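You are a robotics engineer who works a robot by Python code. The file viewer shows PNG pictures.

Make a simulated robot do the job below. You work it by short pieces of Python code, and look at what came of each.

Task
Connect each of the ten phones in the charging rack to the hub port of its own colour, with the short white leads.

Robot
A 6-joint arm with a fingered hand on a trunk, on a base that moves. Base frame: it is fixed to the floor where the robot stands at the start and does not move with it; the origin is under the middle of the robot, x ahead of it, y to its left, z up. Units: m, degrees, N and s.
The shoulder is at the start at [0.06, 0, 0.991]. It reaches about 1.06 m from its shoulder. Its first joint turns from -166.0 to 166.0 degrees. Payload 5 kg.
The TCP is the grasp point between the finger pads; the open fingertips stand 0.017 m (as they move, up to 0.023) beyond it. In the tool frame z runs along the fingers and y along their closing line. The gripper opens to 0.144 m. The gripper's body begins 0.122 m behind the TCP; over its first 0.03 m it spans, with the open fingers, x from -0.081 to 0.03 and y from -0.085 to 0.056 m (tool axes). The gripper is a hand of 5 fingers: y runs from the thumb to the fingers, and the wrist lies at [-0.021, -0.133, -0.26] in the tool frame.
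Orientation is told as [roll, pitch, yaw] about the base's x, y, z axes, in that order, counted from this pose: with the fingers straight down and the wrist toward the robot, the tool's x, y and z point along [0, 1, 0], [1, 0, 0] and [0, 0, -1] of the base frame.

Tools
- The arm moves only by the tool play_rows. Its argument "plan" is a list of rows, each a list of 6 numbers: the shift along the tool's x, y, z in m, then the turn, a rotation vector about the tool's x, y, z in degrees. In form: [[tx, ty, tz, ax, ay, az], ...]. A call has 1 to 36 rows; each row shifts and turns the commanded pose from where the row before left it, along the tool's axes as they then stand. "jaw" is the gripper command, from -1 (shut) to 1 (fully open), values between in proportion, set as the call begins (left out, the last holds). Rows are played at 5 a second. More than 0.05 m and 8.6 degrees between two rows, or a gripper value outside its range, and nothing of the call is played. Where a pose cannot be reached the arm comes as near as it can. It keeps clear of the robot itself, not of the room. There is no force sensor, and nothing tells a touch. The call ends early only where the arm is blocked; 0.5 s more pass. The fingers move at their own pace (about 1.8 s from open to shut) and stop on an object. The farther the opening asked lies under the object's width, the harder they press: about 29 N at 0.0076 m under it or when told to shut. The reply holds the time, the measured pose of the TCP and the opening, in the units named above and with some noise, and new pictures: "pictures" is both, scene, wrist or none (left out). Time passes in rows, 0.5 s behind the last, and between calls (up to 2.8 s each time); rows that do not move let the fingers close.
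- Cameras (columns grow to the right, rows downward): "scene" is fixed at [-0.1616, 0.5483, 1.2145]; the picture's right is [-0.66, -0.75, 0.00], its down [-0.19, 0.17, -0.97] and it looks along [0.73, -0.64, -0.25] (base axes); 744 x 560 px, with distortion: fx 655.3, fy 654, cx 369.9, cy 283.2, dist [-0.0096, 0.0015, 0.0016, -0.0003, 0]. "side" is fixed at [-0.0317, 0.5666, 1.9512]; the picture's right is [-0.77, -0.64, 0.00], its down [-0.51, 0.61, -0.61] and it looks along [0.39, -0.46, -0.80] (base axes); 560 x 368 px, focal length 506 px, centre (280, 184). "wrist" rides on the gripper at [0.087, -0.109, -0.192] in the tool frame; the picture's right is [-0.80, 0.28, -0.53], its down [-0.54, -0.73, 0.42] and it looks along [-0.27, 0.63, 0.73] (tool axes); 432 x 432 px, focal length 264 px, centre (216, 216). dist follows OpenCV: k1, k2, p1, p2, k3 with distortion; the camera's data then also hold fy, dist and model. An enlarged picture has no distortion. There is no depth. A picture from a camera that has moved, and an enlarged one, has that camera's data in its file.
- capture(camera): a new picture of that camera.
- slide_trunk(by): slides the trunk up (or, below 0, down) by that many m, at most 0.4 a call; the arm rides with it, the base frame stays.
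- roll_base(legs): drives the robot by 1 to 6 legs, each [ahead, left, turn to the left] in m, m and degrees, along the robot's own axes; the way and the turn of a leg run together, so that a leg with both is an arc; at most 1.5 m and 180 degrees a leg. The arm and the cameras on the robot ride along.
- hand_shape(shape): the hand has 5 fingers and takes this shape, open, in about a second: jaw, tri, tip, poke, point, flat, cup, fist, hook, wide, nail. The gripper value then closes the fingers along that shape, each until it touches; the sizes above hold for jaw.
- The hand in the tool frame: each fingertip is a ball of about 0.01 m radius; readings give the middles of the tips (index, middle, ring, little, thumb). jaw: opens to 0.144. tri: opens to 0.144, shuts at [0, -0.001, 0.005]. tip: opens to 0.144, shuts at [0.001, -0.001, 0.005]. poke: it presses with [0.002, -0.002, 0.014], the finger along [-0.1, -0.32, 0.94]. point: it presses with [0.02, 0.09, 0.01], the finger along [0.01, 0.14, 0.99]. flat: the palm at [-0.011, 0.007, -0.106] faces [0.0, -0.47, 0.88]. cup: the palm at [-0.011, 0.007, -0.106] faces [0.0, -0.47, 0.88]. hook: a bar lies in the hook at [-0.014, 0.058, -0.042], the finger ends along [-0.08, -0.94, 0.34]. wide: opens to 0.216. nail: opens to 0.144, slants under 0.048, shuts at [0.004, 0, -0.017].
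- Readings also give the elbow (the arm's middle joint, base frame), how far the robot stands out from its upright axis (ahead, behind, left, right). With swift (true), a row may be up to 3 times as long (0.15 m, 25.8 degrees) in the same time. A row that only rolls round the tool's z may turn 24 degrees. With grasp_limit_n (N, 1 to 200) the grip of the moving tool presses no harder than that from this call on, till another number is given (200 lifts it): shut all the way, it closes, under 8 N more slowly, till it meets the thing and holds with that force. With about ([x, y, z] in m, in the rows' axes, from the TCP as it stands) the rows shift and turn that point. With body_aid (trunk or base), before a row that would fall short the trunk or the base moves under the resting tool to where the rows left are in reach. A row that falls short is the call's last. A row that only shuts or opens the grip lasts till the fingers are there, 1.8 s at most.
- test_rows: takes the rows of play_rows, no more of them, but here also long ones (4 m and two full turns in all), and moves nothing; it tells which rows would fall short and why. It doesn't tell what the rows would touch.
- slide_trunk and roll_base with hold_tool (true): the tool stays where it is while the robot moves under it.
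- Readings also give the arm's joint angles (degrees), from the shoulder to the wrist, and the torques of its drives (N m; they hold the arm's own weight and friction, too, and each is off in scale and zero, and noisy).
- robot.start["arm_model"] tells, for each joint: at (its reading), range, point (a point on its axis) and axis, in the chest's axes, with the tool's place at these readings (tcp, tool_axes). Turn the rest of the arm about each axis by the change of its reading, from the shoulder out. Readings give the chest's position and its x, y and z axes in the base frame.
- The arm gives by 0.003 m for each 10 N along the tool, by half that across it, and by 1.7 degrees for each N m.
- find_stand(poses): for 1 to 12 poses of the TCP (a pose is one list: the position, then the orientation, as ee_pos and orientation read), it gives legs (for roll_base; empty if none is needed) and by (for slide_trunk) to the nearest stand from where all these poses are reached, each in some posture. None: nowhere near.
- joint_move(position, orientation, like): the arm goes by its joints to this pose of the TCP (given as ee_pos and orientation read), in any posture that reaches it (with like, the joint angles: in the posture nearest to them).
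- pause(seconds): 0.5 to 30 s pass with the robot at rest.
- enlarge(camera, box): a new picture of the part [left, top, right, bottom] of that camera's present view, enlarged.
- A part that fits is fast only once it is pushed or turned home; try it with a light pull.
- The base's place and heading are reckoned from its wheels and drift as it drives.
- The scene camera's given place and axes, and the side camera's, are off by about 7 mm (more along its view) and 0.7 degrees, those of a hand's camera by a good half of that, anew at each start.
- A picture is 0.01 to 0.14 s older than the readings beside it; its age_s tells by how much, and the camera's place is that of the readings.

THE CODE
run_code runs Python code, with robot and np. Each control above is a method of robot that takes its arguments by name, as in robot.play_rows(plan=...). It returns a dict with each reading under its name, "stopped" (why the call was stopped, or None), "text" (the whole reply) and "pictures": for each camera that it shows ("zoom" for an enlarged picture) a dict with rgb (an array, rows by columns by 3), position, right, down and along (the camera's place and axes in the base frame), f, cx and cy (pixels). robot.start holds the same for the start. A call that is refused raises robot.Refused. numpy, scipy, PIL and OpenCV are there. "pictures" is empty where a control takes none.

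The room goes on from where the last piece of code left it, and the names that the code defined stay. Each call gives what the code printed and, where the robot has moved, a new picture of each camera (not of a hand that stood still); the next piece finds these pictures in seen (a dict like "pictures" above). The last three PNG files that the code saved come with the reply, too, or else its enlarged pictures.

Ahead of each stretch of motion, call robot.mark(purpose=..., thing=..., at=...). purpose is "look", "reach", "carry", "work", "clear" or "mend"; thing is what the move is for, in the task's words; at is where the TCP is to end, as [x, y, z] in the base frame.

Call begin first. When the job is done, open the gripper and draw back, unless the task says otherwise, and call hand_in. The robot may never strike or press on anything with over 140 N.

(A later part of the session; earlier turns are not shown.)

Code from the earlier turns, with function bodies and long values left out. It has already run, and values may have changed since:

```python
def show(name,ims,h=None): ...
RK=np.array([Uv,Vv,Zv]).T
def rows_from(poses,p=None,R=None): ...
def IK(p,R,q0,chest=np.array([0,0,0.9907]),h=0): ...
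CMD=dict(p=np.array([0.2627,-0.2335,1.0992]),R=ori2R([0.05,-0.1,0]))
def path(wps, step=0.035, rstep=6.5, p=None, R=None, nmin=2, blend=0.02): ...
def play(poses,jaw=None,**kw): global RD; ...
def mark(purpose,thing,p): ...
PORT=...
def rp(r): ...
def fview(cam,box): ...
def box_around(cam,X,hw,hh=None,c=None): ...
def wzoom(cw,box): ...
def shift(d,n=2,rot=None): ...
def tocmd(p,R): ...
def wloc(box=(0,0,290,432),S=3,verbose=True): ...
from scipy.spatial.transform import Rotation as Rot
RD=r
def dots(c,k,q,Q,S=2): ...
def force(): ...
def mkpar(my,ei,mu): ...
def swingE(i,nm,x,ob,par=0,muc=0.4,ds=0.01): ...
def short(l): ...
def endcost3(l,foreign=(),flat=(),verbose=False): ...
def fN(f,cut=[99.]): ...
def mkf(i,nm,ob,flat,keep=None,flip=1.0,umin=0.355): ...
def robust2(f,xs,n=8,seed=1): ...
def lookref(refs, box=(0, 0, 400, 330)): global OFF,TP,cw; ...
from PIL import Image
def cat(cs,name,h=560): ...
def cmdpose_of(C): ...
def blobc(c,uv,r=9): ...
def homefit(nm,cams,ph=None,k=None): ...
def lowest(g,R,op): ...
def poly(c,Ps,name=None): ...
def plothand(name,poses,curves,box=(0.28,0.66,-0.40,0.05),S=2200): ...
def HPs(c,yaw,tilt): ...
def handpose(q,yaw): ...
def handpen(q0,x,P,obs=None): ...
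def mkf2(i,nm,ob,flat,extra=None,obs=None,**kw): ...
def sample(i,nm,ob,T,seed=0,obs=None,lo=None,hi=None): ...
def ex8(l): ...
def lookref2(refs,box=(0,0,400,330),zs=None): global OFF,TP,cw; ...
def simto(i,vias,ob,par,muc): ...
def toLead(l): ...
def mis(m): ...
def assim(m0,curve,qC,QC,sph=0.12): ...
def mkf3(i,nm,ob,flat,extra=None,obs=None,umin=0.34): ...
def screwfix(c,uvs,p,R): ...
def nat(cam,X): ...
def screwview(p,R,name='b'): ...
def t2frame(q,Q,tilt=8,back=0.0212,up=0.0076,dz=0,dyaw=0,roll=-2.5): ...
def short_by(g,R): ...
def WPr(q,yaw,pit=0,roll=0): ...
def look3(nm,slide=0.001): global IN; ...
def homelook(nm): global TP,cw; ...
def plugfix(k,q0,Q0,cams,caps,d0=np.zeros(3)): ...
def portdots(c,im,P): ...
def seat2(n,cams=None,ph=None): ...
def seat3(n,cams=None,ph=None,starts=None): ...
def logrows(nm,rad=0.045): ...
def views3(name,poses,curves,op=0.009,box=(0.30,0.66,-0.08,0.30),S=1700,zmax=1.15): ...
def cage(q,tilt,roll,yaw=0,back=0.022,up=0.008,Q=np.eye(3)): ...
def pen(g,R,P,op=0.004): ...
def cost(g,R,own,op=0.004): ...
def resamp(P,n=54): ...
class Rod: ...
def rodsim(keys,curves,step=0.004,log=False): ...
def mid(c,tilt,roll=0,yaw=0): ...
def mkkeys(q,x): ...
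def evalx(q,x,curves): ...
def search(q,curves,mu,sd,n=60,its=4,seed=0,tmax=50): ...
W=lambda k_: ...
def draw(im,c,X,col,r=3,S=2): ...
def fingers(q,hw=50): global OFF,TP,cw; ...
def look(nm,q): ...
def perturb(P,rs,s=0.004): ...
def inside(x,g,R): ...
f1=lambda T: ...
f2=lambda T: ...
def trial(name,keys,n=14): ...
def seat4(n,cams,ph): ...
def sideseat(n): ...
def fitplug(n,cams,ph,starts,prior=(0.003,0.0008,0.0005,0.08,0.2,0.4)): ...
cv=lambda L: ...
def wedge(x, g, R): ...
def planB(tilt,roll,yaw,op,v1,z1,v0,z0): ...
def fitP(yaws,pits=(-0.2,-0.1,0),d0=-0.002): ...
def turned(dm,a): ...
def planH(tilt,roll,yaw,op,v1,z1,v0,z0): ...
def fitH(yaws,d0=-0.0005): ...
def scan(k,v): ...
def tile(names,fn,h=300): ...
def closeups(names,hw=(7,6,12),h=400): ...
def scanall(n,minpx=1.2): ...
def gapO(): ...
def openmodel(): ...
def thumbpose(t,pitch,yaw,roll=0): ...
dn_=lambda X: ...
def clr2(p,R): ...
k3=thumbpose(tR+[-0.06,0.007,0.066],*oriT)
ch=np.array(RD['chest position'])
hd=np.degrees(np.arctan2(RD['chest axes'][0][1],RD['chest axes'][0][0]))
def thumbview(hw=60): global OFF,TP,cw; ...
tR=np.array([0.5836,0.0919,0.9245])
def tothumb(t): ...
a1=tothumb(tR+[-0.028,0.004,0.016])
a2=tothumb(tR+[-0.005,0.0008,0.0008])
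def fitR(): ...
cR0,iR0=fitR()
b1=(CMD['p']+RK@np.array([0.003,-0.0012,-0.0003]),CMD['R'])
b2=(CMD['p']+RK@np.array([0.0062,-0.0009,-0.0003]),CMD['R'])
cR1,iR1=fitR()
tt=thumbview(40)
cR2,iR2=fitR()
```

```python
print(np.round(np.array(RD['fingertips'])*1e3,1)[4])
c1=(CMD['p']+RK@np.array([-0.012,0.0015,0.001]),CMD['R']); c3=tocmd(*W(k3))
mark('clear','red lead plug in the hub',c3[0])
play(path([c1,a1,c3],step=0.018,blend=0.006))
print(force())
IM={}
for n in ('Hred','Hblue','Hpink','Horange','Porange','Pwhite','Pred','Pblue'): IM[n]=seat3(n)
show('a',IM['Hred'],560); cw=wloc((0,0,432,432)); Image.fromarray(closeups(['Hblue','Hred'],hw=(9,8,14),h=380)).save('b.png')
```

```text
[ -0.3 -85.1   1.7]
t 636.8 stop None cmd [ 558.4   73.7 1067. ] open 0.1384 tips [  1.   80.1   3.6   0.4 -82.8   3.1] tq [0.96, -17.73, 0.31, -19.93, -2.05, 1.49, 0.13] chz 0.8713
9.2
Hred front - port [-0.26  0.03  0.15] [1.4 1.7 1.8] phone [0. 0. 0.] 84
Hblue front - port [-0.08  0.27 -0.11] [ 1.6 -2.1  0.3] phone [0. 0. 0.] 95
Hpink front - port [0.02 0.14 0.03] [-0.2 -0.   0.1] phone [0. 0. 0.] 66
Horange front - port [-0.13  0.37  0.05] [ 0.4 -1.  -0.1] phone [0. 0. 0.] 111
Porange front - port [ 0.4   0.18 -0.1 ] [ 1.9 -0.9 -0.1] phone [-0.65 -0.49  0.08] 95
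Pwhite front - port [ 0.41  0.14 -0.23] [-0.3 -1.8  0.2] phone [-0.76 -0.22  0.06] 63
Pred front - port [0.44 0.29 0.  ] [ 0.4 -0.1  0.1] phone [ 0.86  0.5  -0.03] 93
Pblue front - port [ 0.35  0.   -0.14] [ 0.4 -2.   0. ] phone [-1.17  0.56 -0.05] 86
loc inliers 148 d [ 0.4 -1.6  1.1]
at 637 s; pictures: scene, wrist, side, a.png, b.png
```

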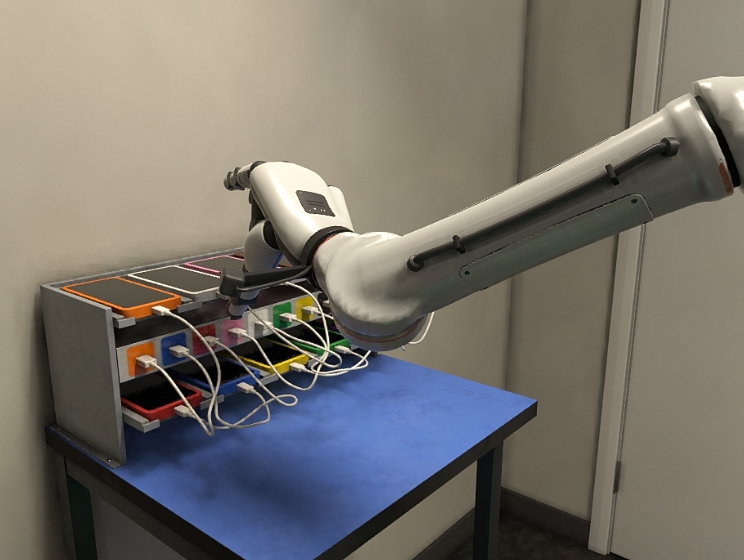

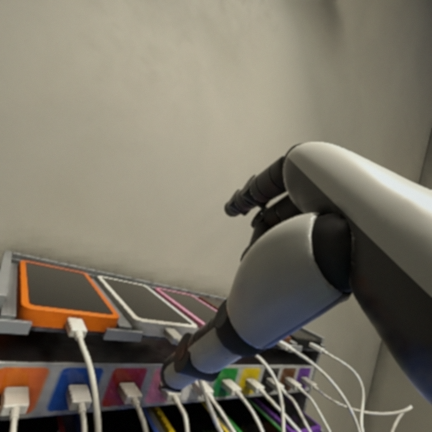

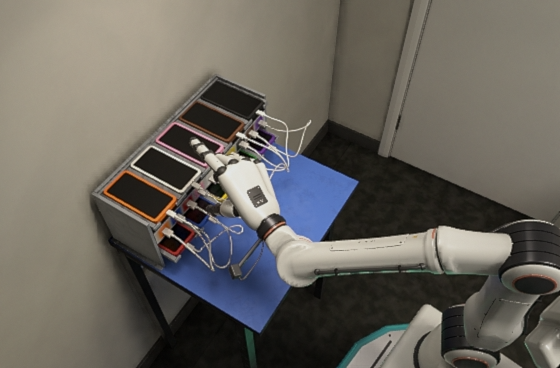

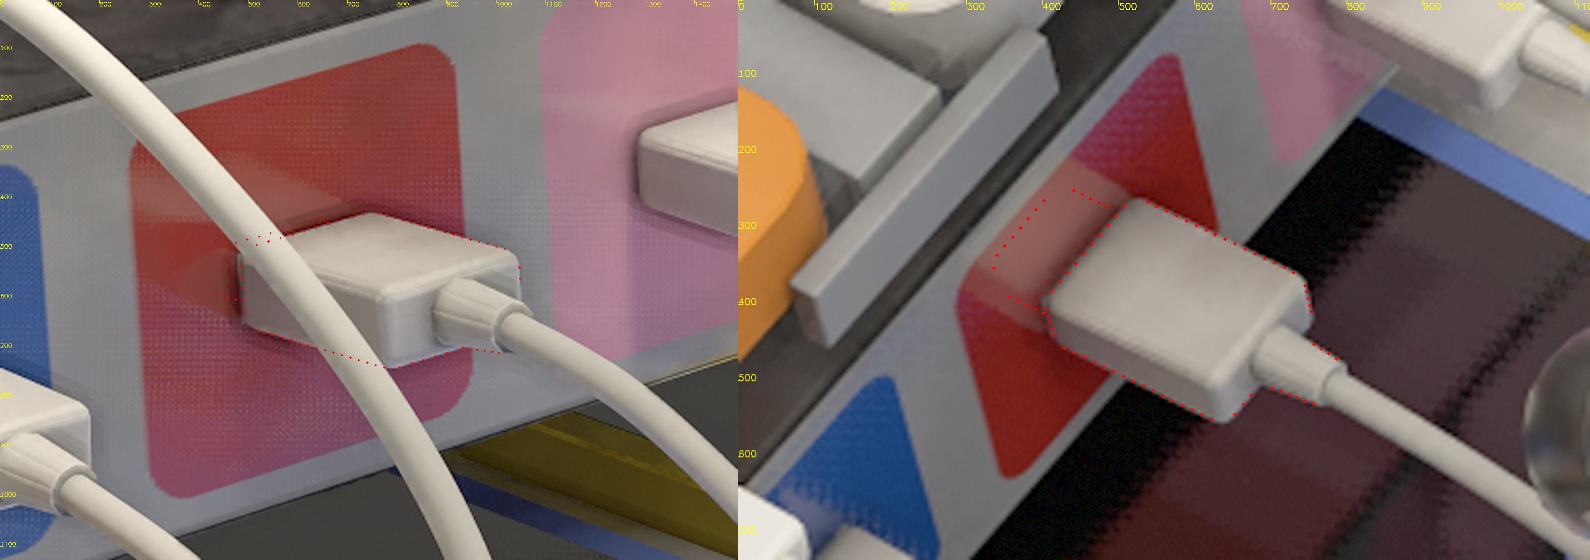

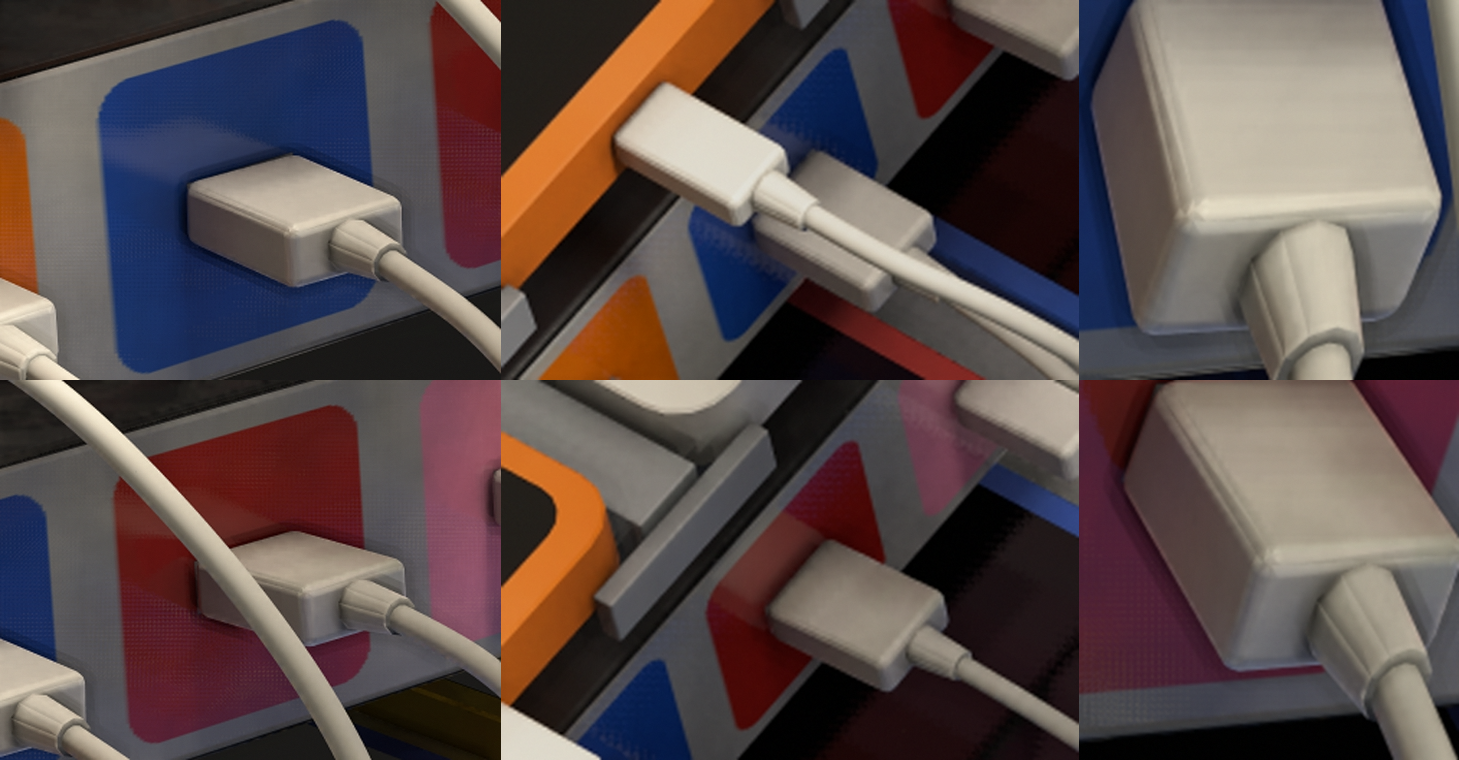

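```python
for t,o in (((0.42,0.12,1.12),(32,-12,24)),((0.44,0.12,1.12),(36,-12,28)),((0.45,0.11,1.13),(40,-12,30))):
    kf=thumbpose(t,*o); ppf=path([tocmd(*W(kf))],step=0.03)
    txt=robot.test_rows(plan=rows_from(ppf))['text']; q=np.array(RD['joint angles'],float)
    for P_c,R_c in ppf: q,e=IK(P_c,R_c,q,ch,hd)
    print(t,o,txt[:40].replace('\n',' '),np.round(q).astype(int),clr2(*kf))
    if txt.startswith('every') and abs(q[4])<155 and q[3]<138: break
mark('clear','phones and hub in the charging rack',ppf[-1][0])
play(ppf,jaw=1)
```

```text
(0.42, 0.12, 1.12) (32, -12, 24) every row is in reach fingertips at the  [ -38  -22    0  117 -114   67   99] O thu 176 | W thu 185 | Pk thu 231 | R thu 240 | B thu 234 | plugs thu 195 | rack thu 207
t 638.6 stop None cmd [ 453.8   80.9 1189.9] open 0.1384 tips [  1.   80.1   3.6   0.4 -82.8   3.1] tq [1.37, -9.67, -0.01, -19.84, -3.27, -0.57, -0.03] chz 0.8713
at 639 s; pictures: scene, wrist, side
```

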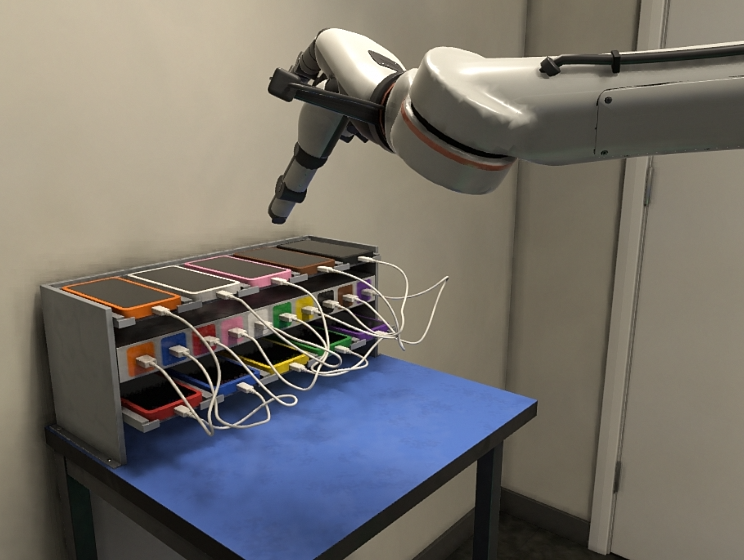

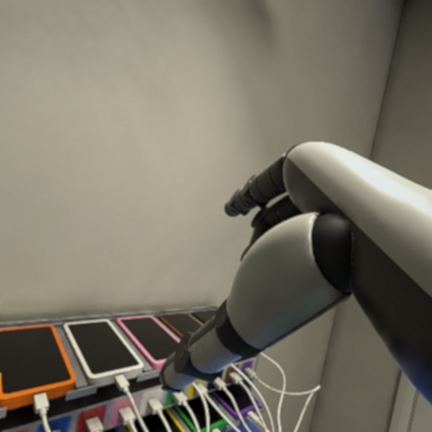

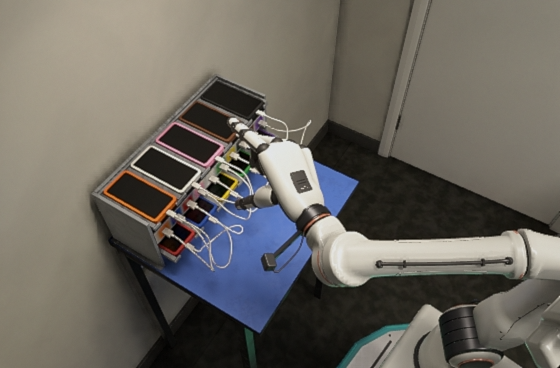

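```python
for n in PORT:
    try: IM[n]=seat3(n)
    except Exception as e: print(n,'err',e)
show('a',[fview('scene',box_around('scene',np.array([0.55,0.09,0.92]),105))],950)
show('b',[fview('scene',box_around('scene',np.array([0.55,-0.04,0.92]),85))],950)
show('c',[fview('scene',box_around('scene',np.array([0.55,-0.19,0.92]),75))],950)
```

```text
Porange front - port [ 0.42  0.18 -0.1 ] [ 1.9 -0.9 -0.1] phone [-0.66 -0.49  0.08] 96
Pwhite front - port [ 0.37  0.18 -0.22] [-0.2 -1.8  0.2] phone [-0.75 -0.25  0.07] 92
Ppink front - port [ 0.35 -0.18 -0.13] [ 4.8 -0.7 -0.4] phone [-0.79 -0.4   0.04] 100
Pbrown front - port [ 0.48 -0.57  0.02] [4.4 1.6 0.8] phone [-0.92  0.91 -0.45] 62
Pblack front - port [ 0.51 -0.33 -0.09] [ 5.5  0.5 -0.5] phone [-0.84  0.72  0.01] 76
Horange front - port [-0.14  0.36  0.05] [ 0.4 -1.  -0.1] phone [0. 0. 0.] 108
Hblue front - port [-0.07  0.28 -0.11] [ 1.6 -2.1  0.3] phone [0. 0. 0.] 90
Hred front - port [-0.27  0.06  0.16] [1.5 1.7 1.8] phone [0. 0. 0.] 89
Hpink front - port [0.02 0.15 0.03] [-0.2  0.   0.2] phone [0. 0. 0.] 68
Hwhite front - port [0.06 0.4  0.04] [1.3 0.2 0.3] phone [0. 0. 0.] 71
Hgreen front - port [-0.24  0.06 -0.  ] [0.2 0.1 2. ] phone [0. 0. 0.] 77
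Hyellow front - port [-0.07  0.3   0.12] [-0.4  1.1  0.3] phone [0. 0. 0.] 93
Hblack front - port [0.04 0.18 0.02] [ 2.  -0.4  0.6] phone [0. 0. 0.] 59
Hbrown front - port [-0.25  0.35  0.05] [ 1.5  0.2 -0.9] phone [0. 0. 0.] 64
Hpurple front - port [ 0.02 -0.12 -0.1 ] [ 1.6 -1.5  0.3] phone [0. 0. 0.] 66
Pred front - port [ 0.44  0.3  -0.  ] [ 0.4 -0.1  0.1] phone [0.86 0.48 0.02] 89
Pblue front - port [ 0.33 -0.04 -0.14] [ 0.5 -2.   0. ] phone [-1.15  0.6  -0.14] 86
Pyellow front - port [ 0.39  0.21 -0.03] [-0.8  0.2 -0.2] phone [-0.76  0.68 -0.05] 93
Pgreen front - port [ 0.36 -0.05 -0.19] [ 3.8  0.2 -0.6] phone [-0.75  0.44  0.07] 66
Ppurple front - port [-2.87  5.62  1.89] [-2.2 -1.2  3.3] phone [-0.83  0.23 -0.1 ] 32
at 639 s; pictures: a.png, b.png, c.png
```

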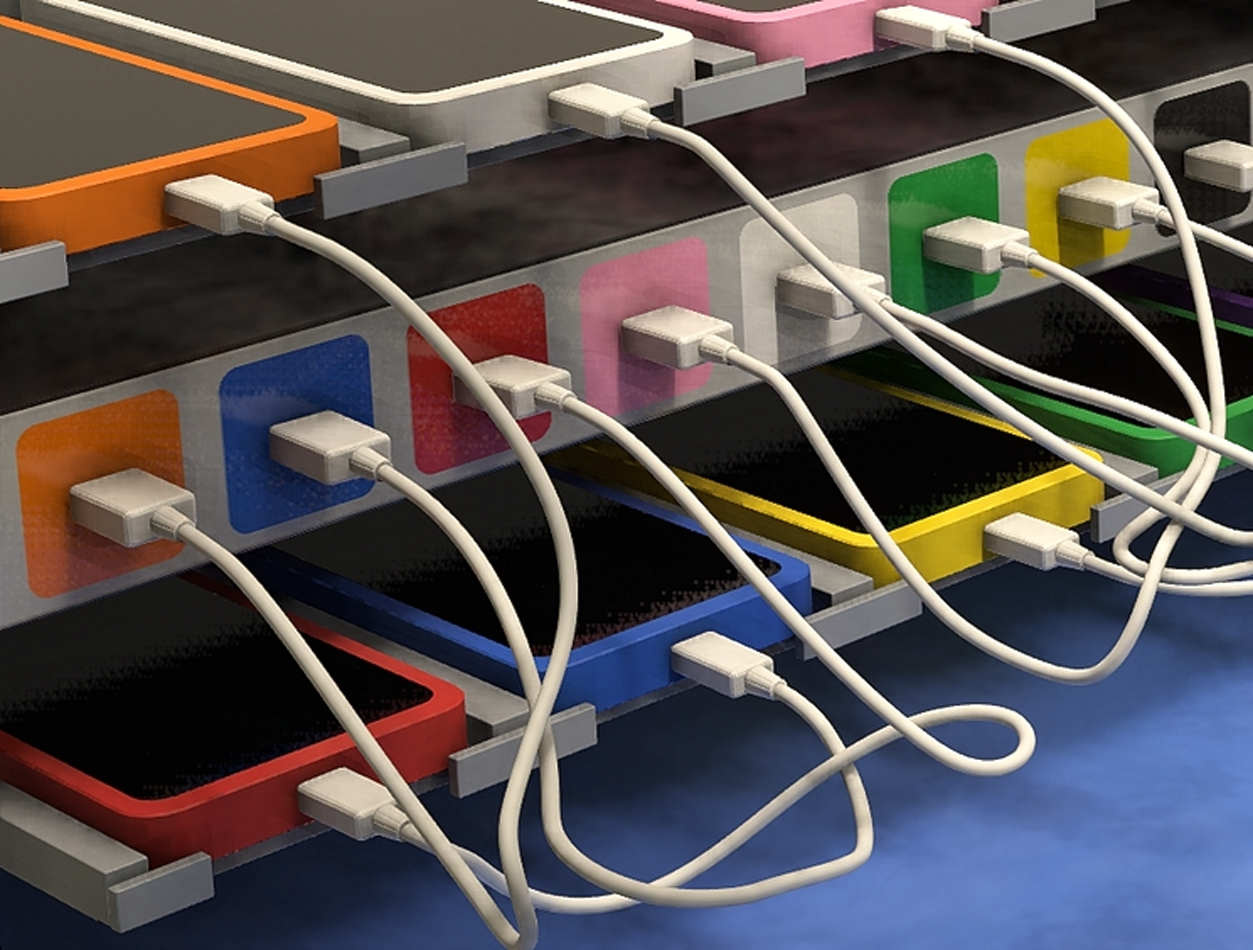

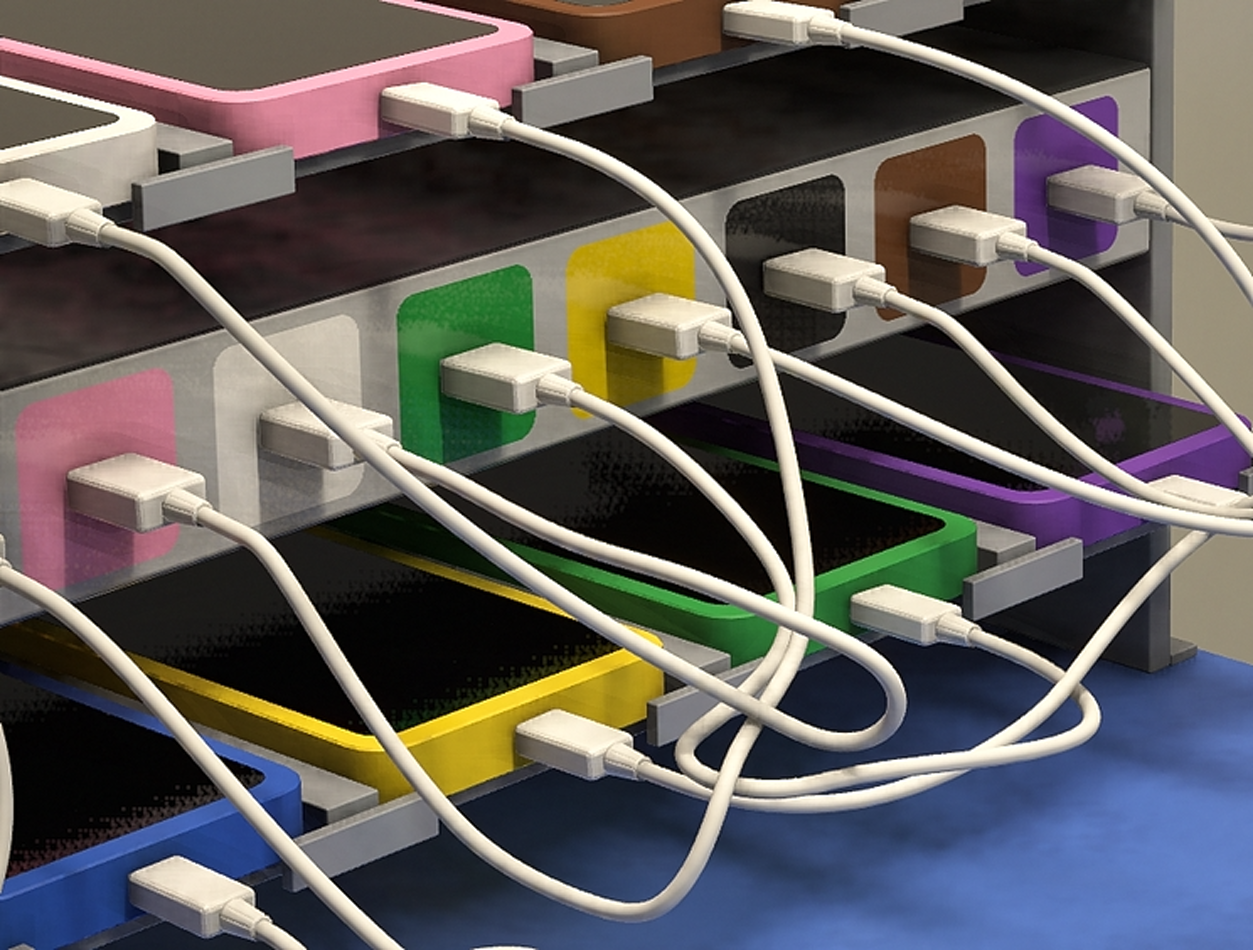

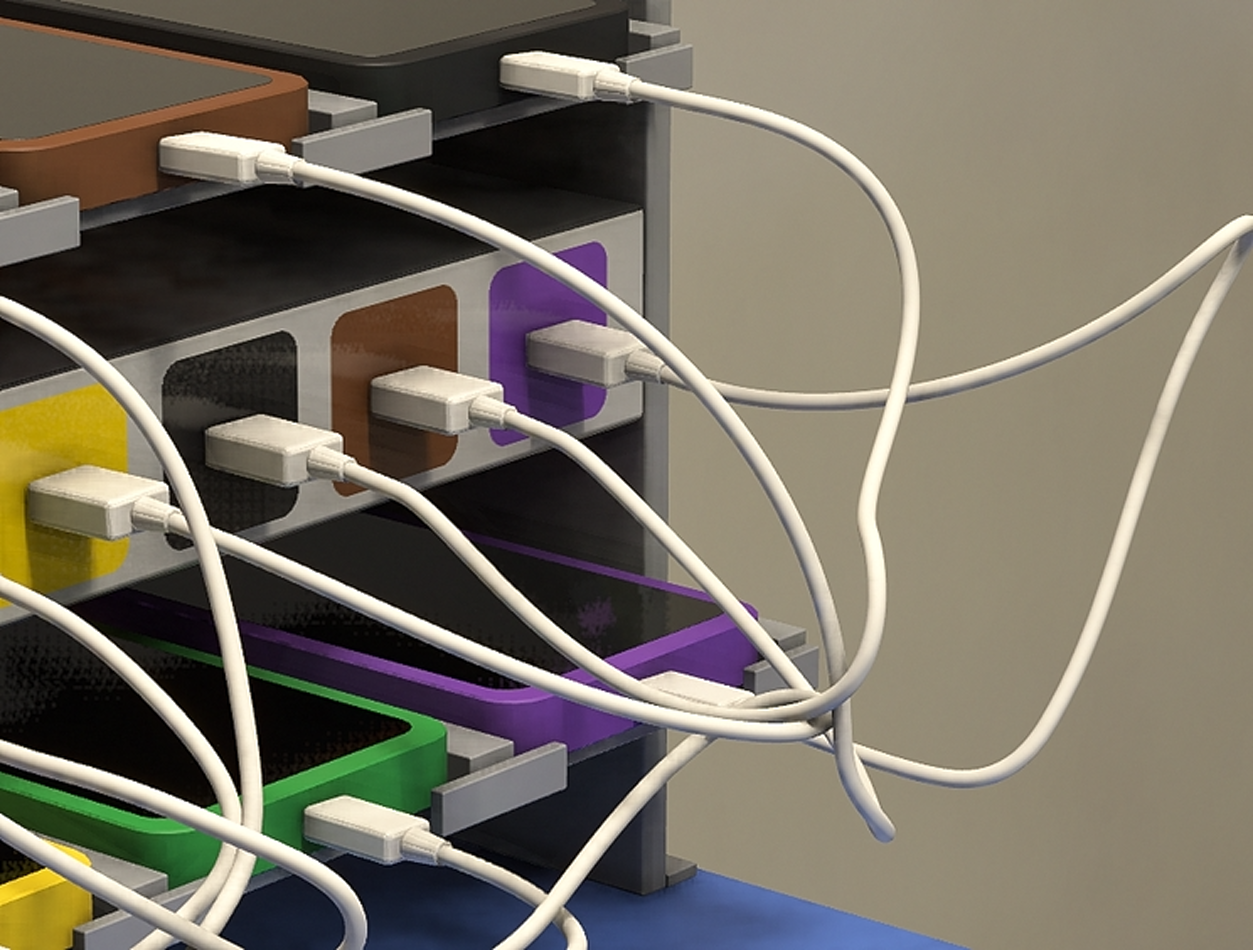

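```python
cw=wloc((0,0,432,432)); q0=PORT['Ppurple']-[0.0113,0,0]
out=[]
ph=np.array([-0.0008,0.00023,0]); qP=PORT['Ppurple']+[-0.0008+0.00046-0.011,0.00023-0.0004,-0.0004]; QP=Rot.from_euler('xyz',[2,-0.8,1.7],degrees=True).as_matrix()
out.append(dots(fview('scene',box_around('scene',q0,22)),'C',qP,QP))
try: out.append(dots(wzoom(cw,box_around('wrist',q0,16)),'C',qP,QP))
except Exception as e: print(e)
show('a',out,700)
```

```text
loc inliers 134 d [ 2.6 -0.4  1.9]
at 639 s; pictures: a.png
```

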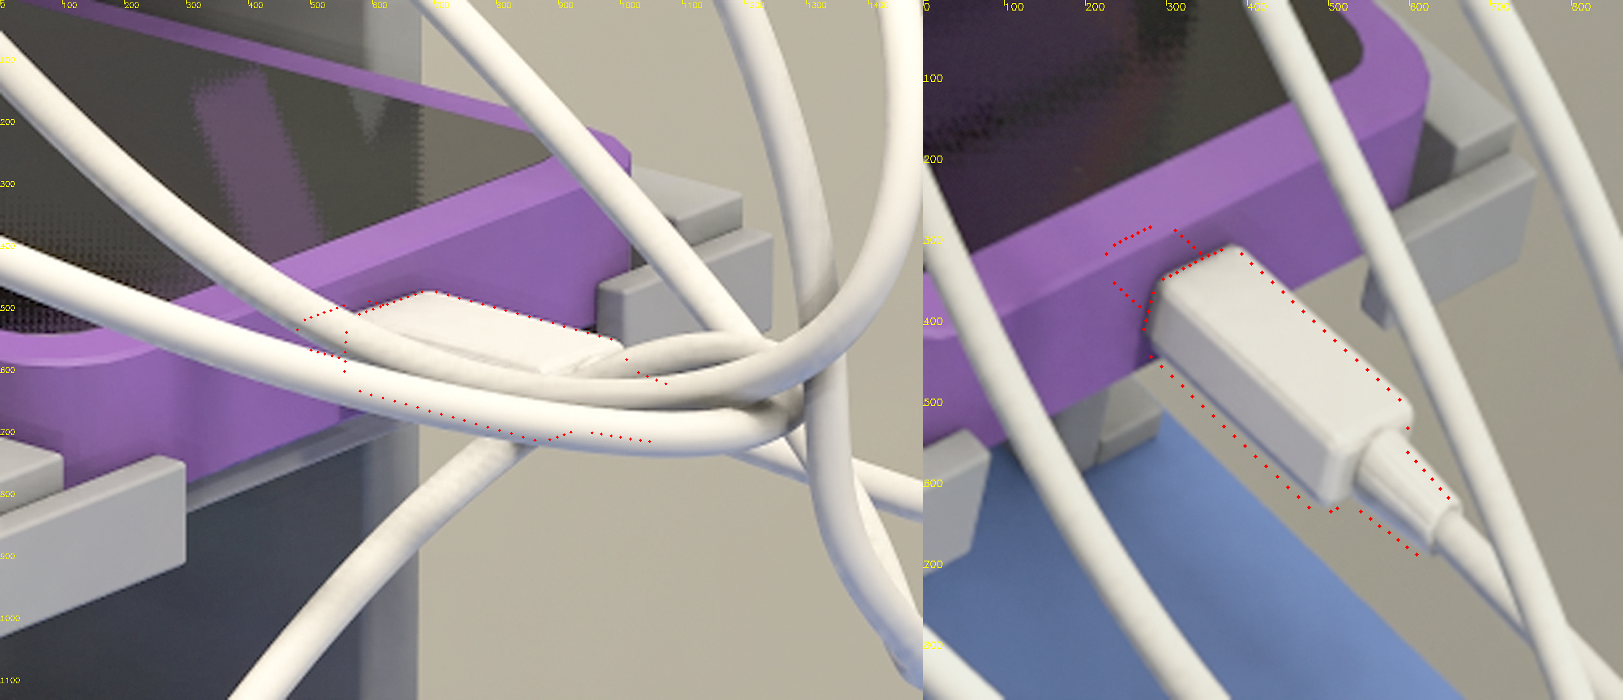

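Request:
hand_in()

```text
Handed in.
```

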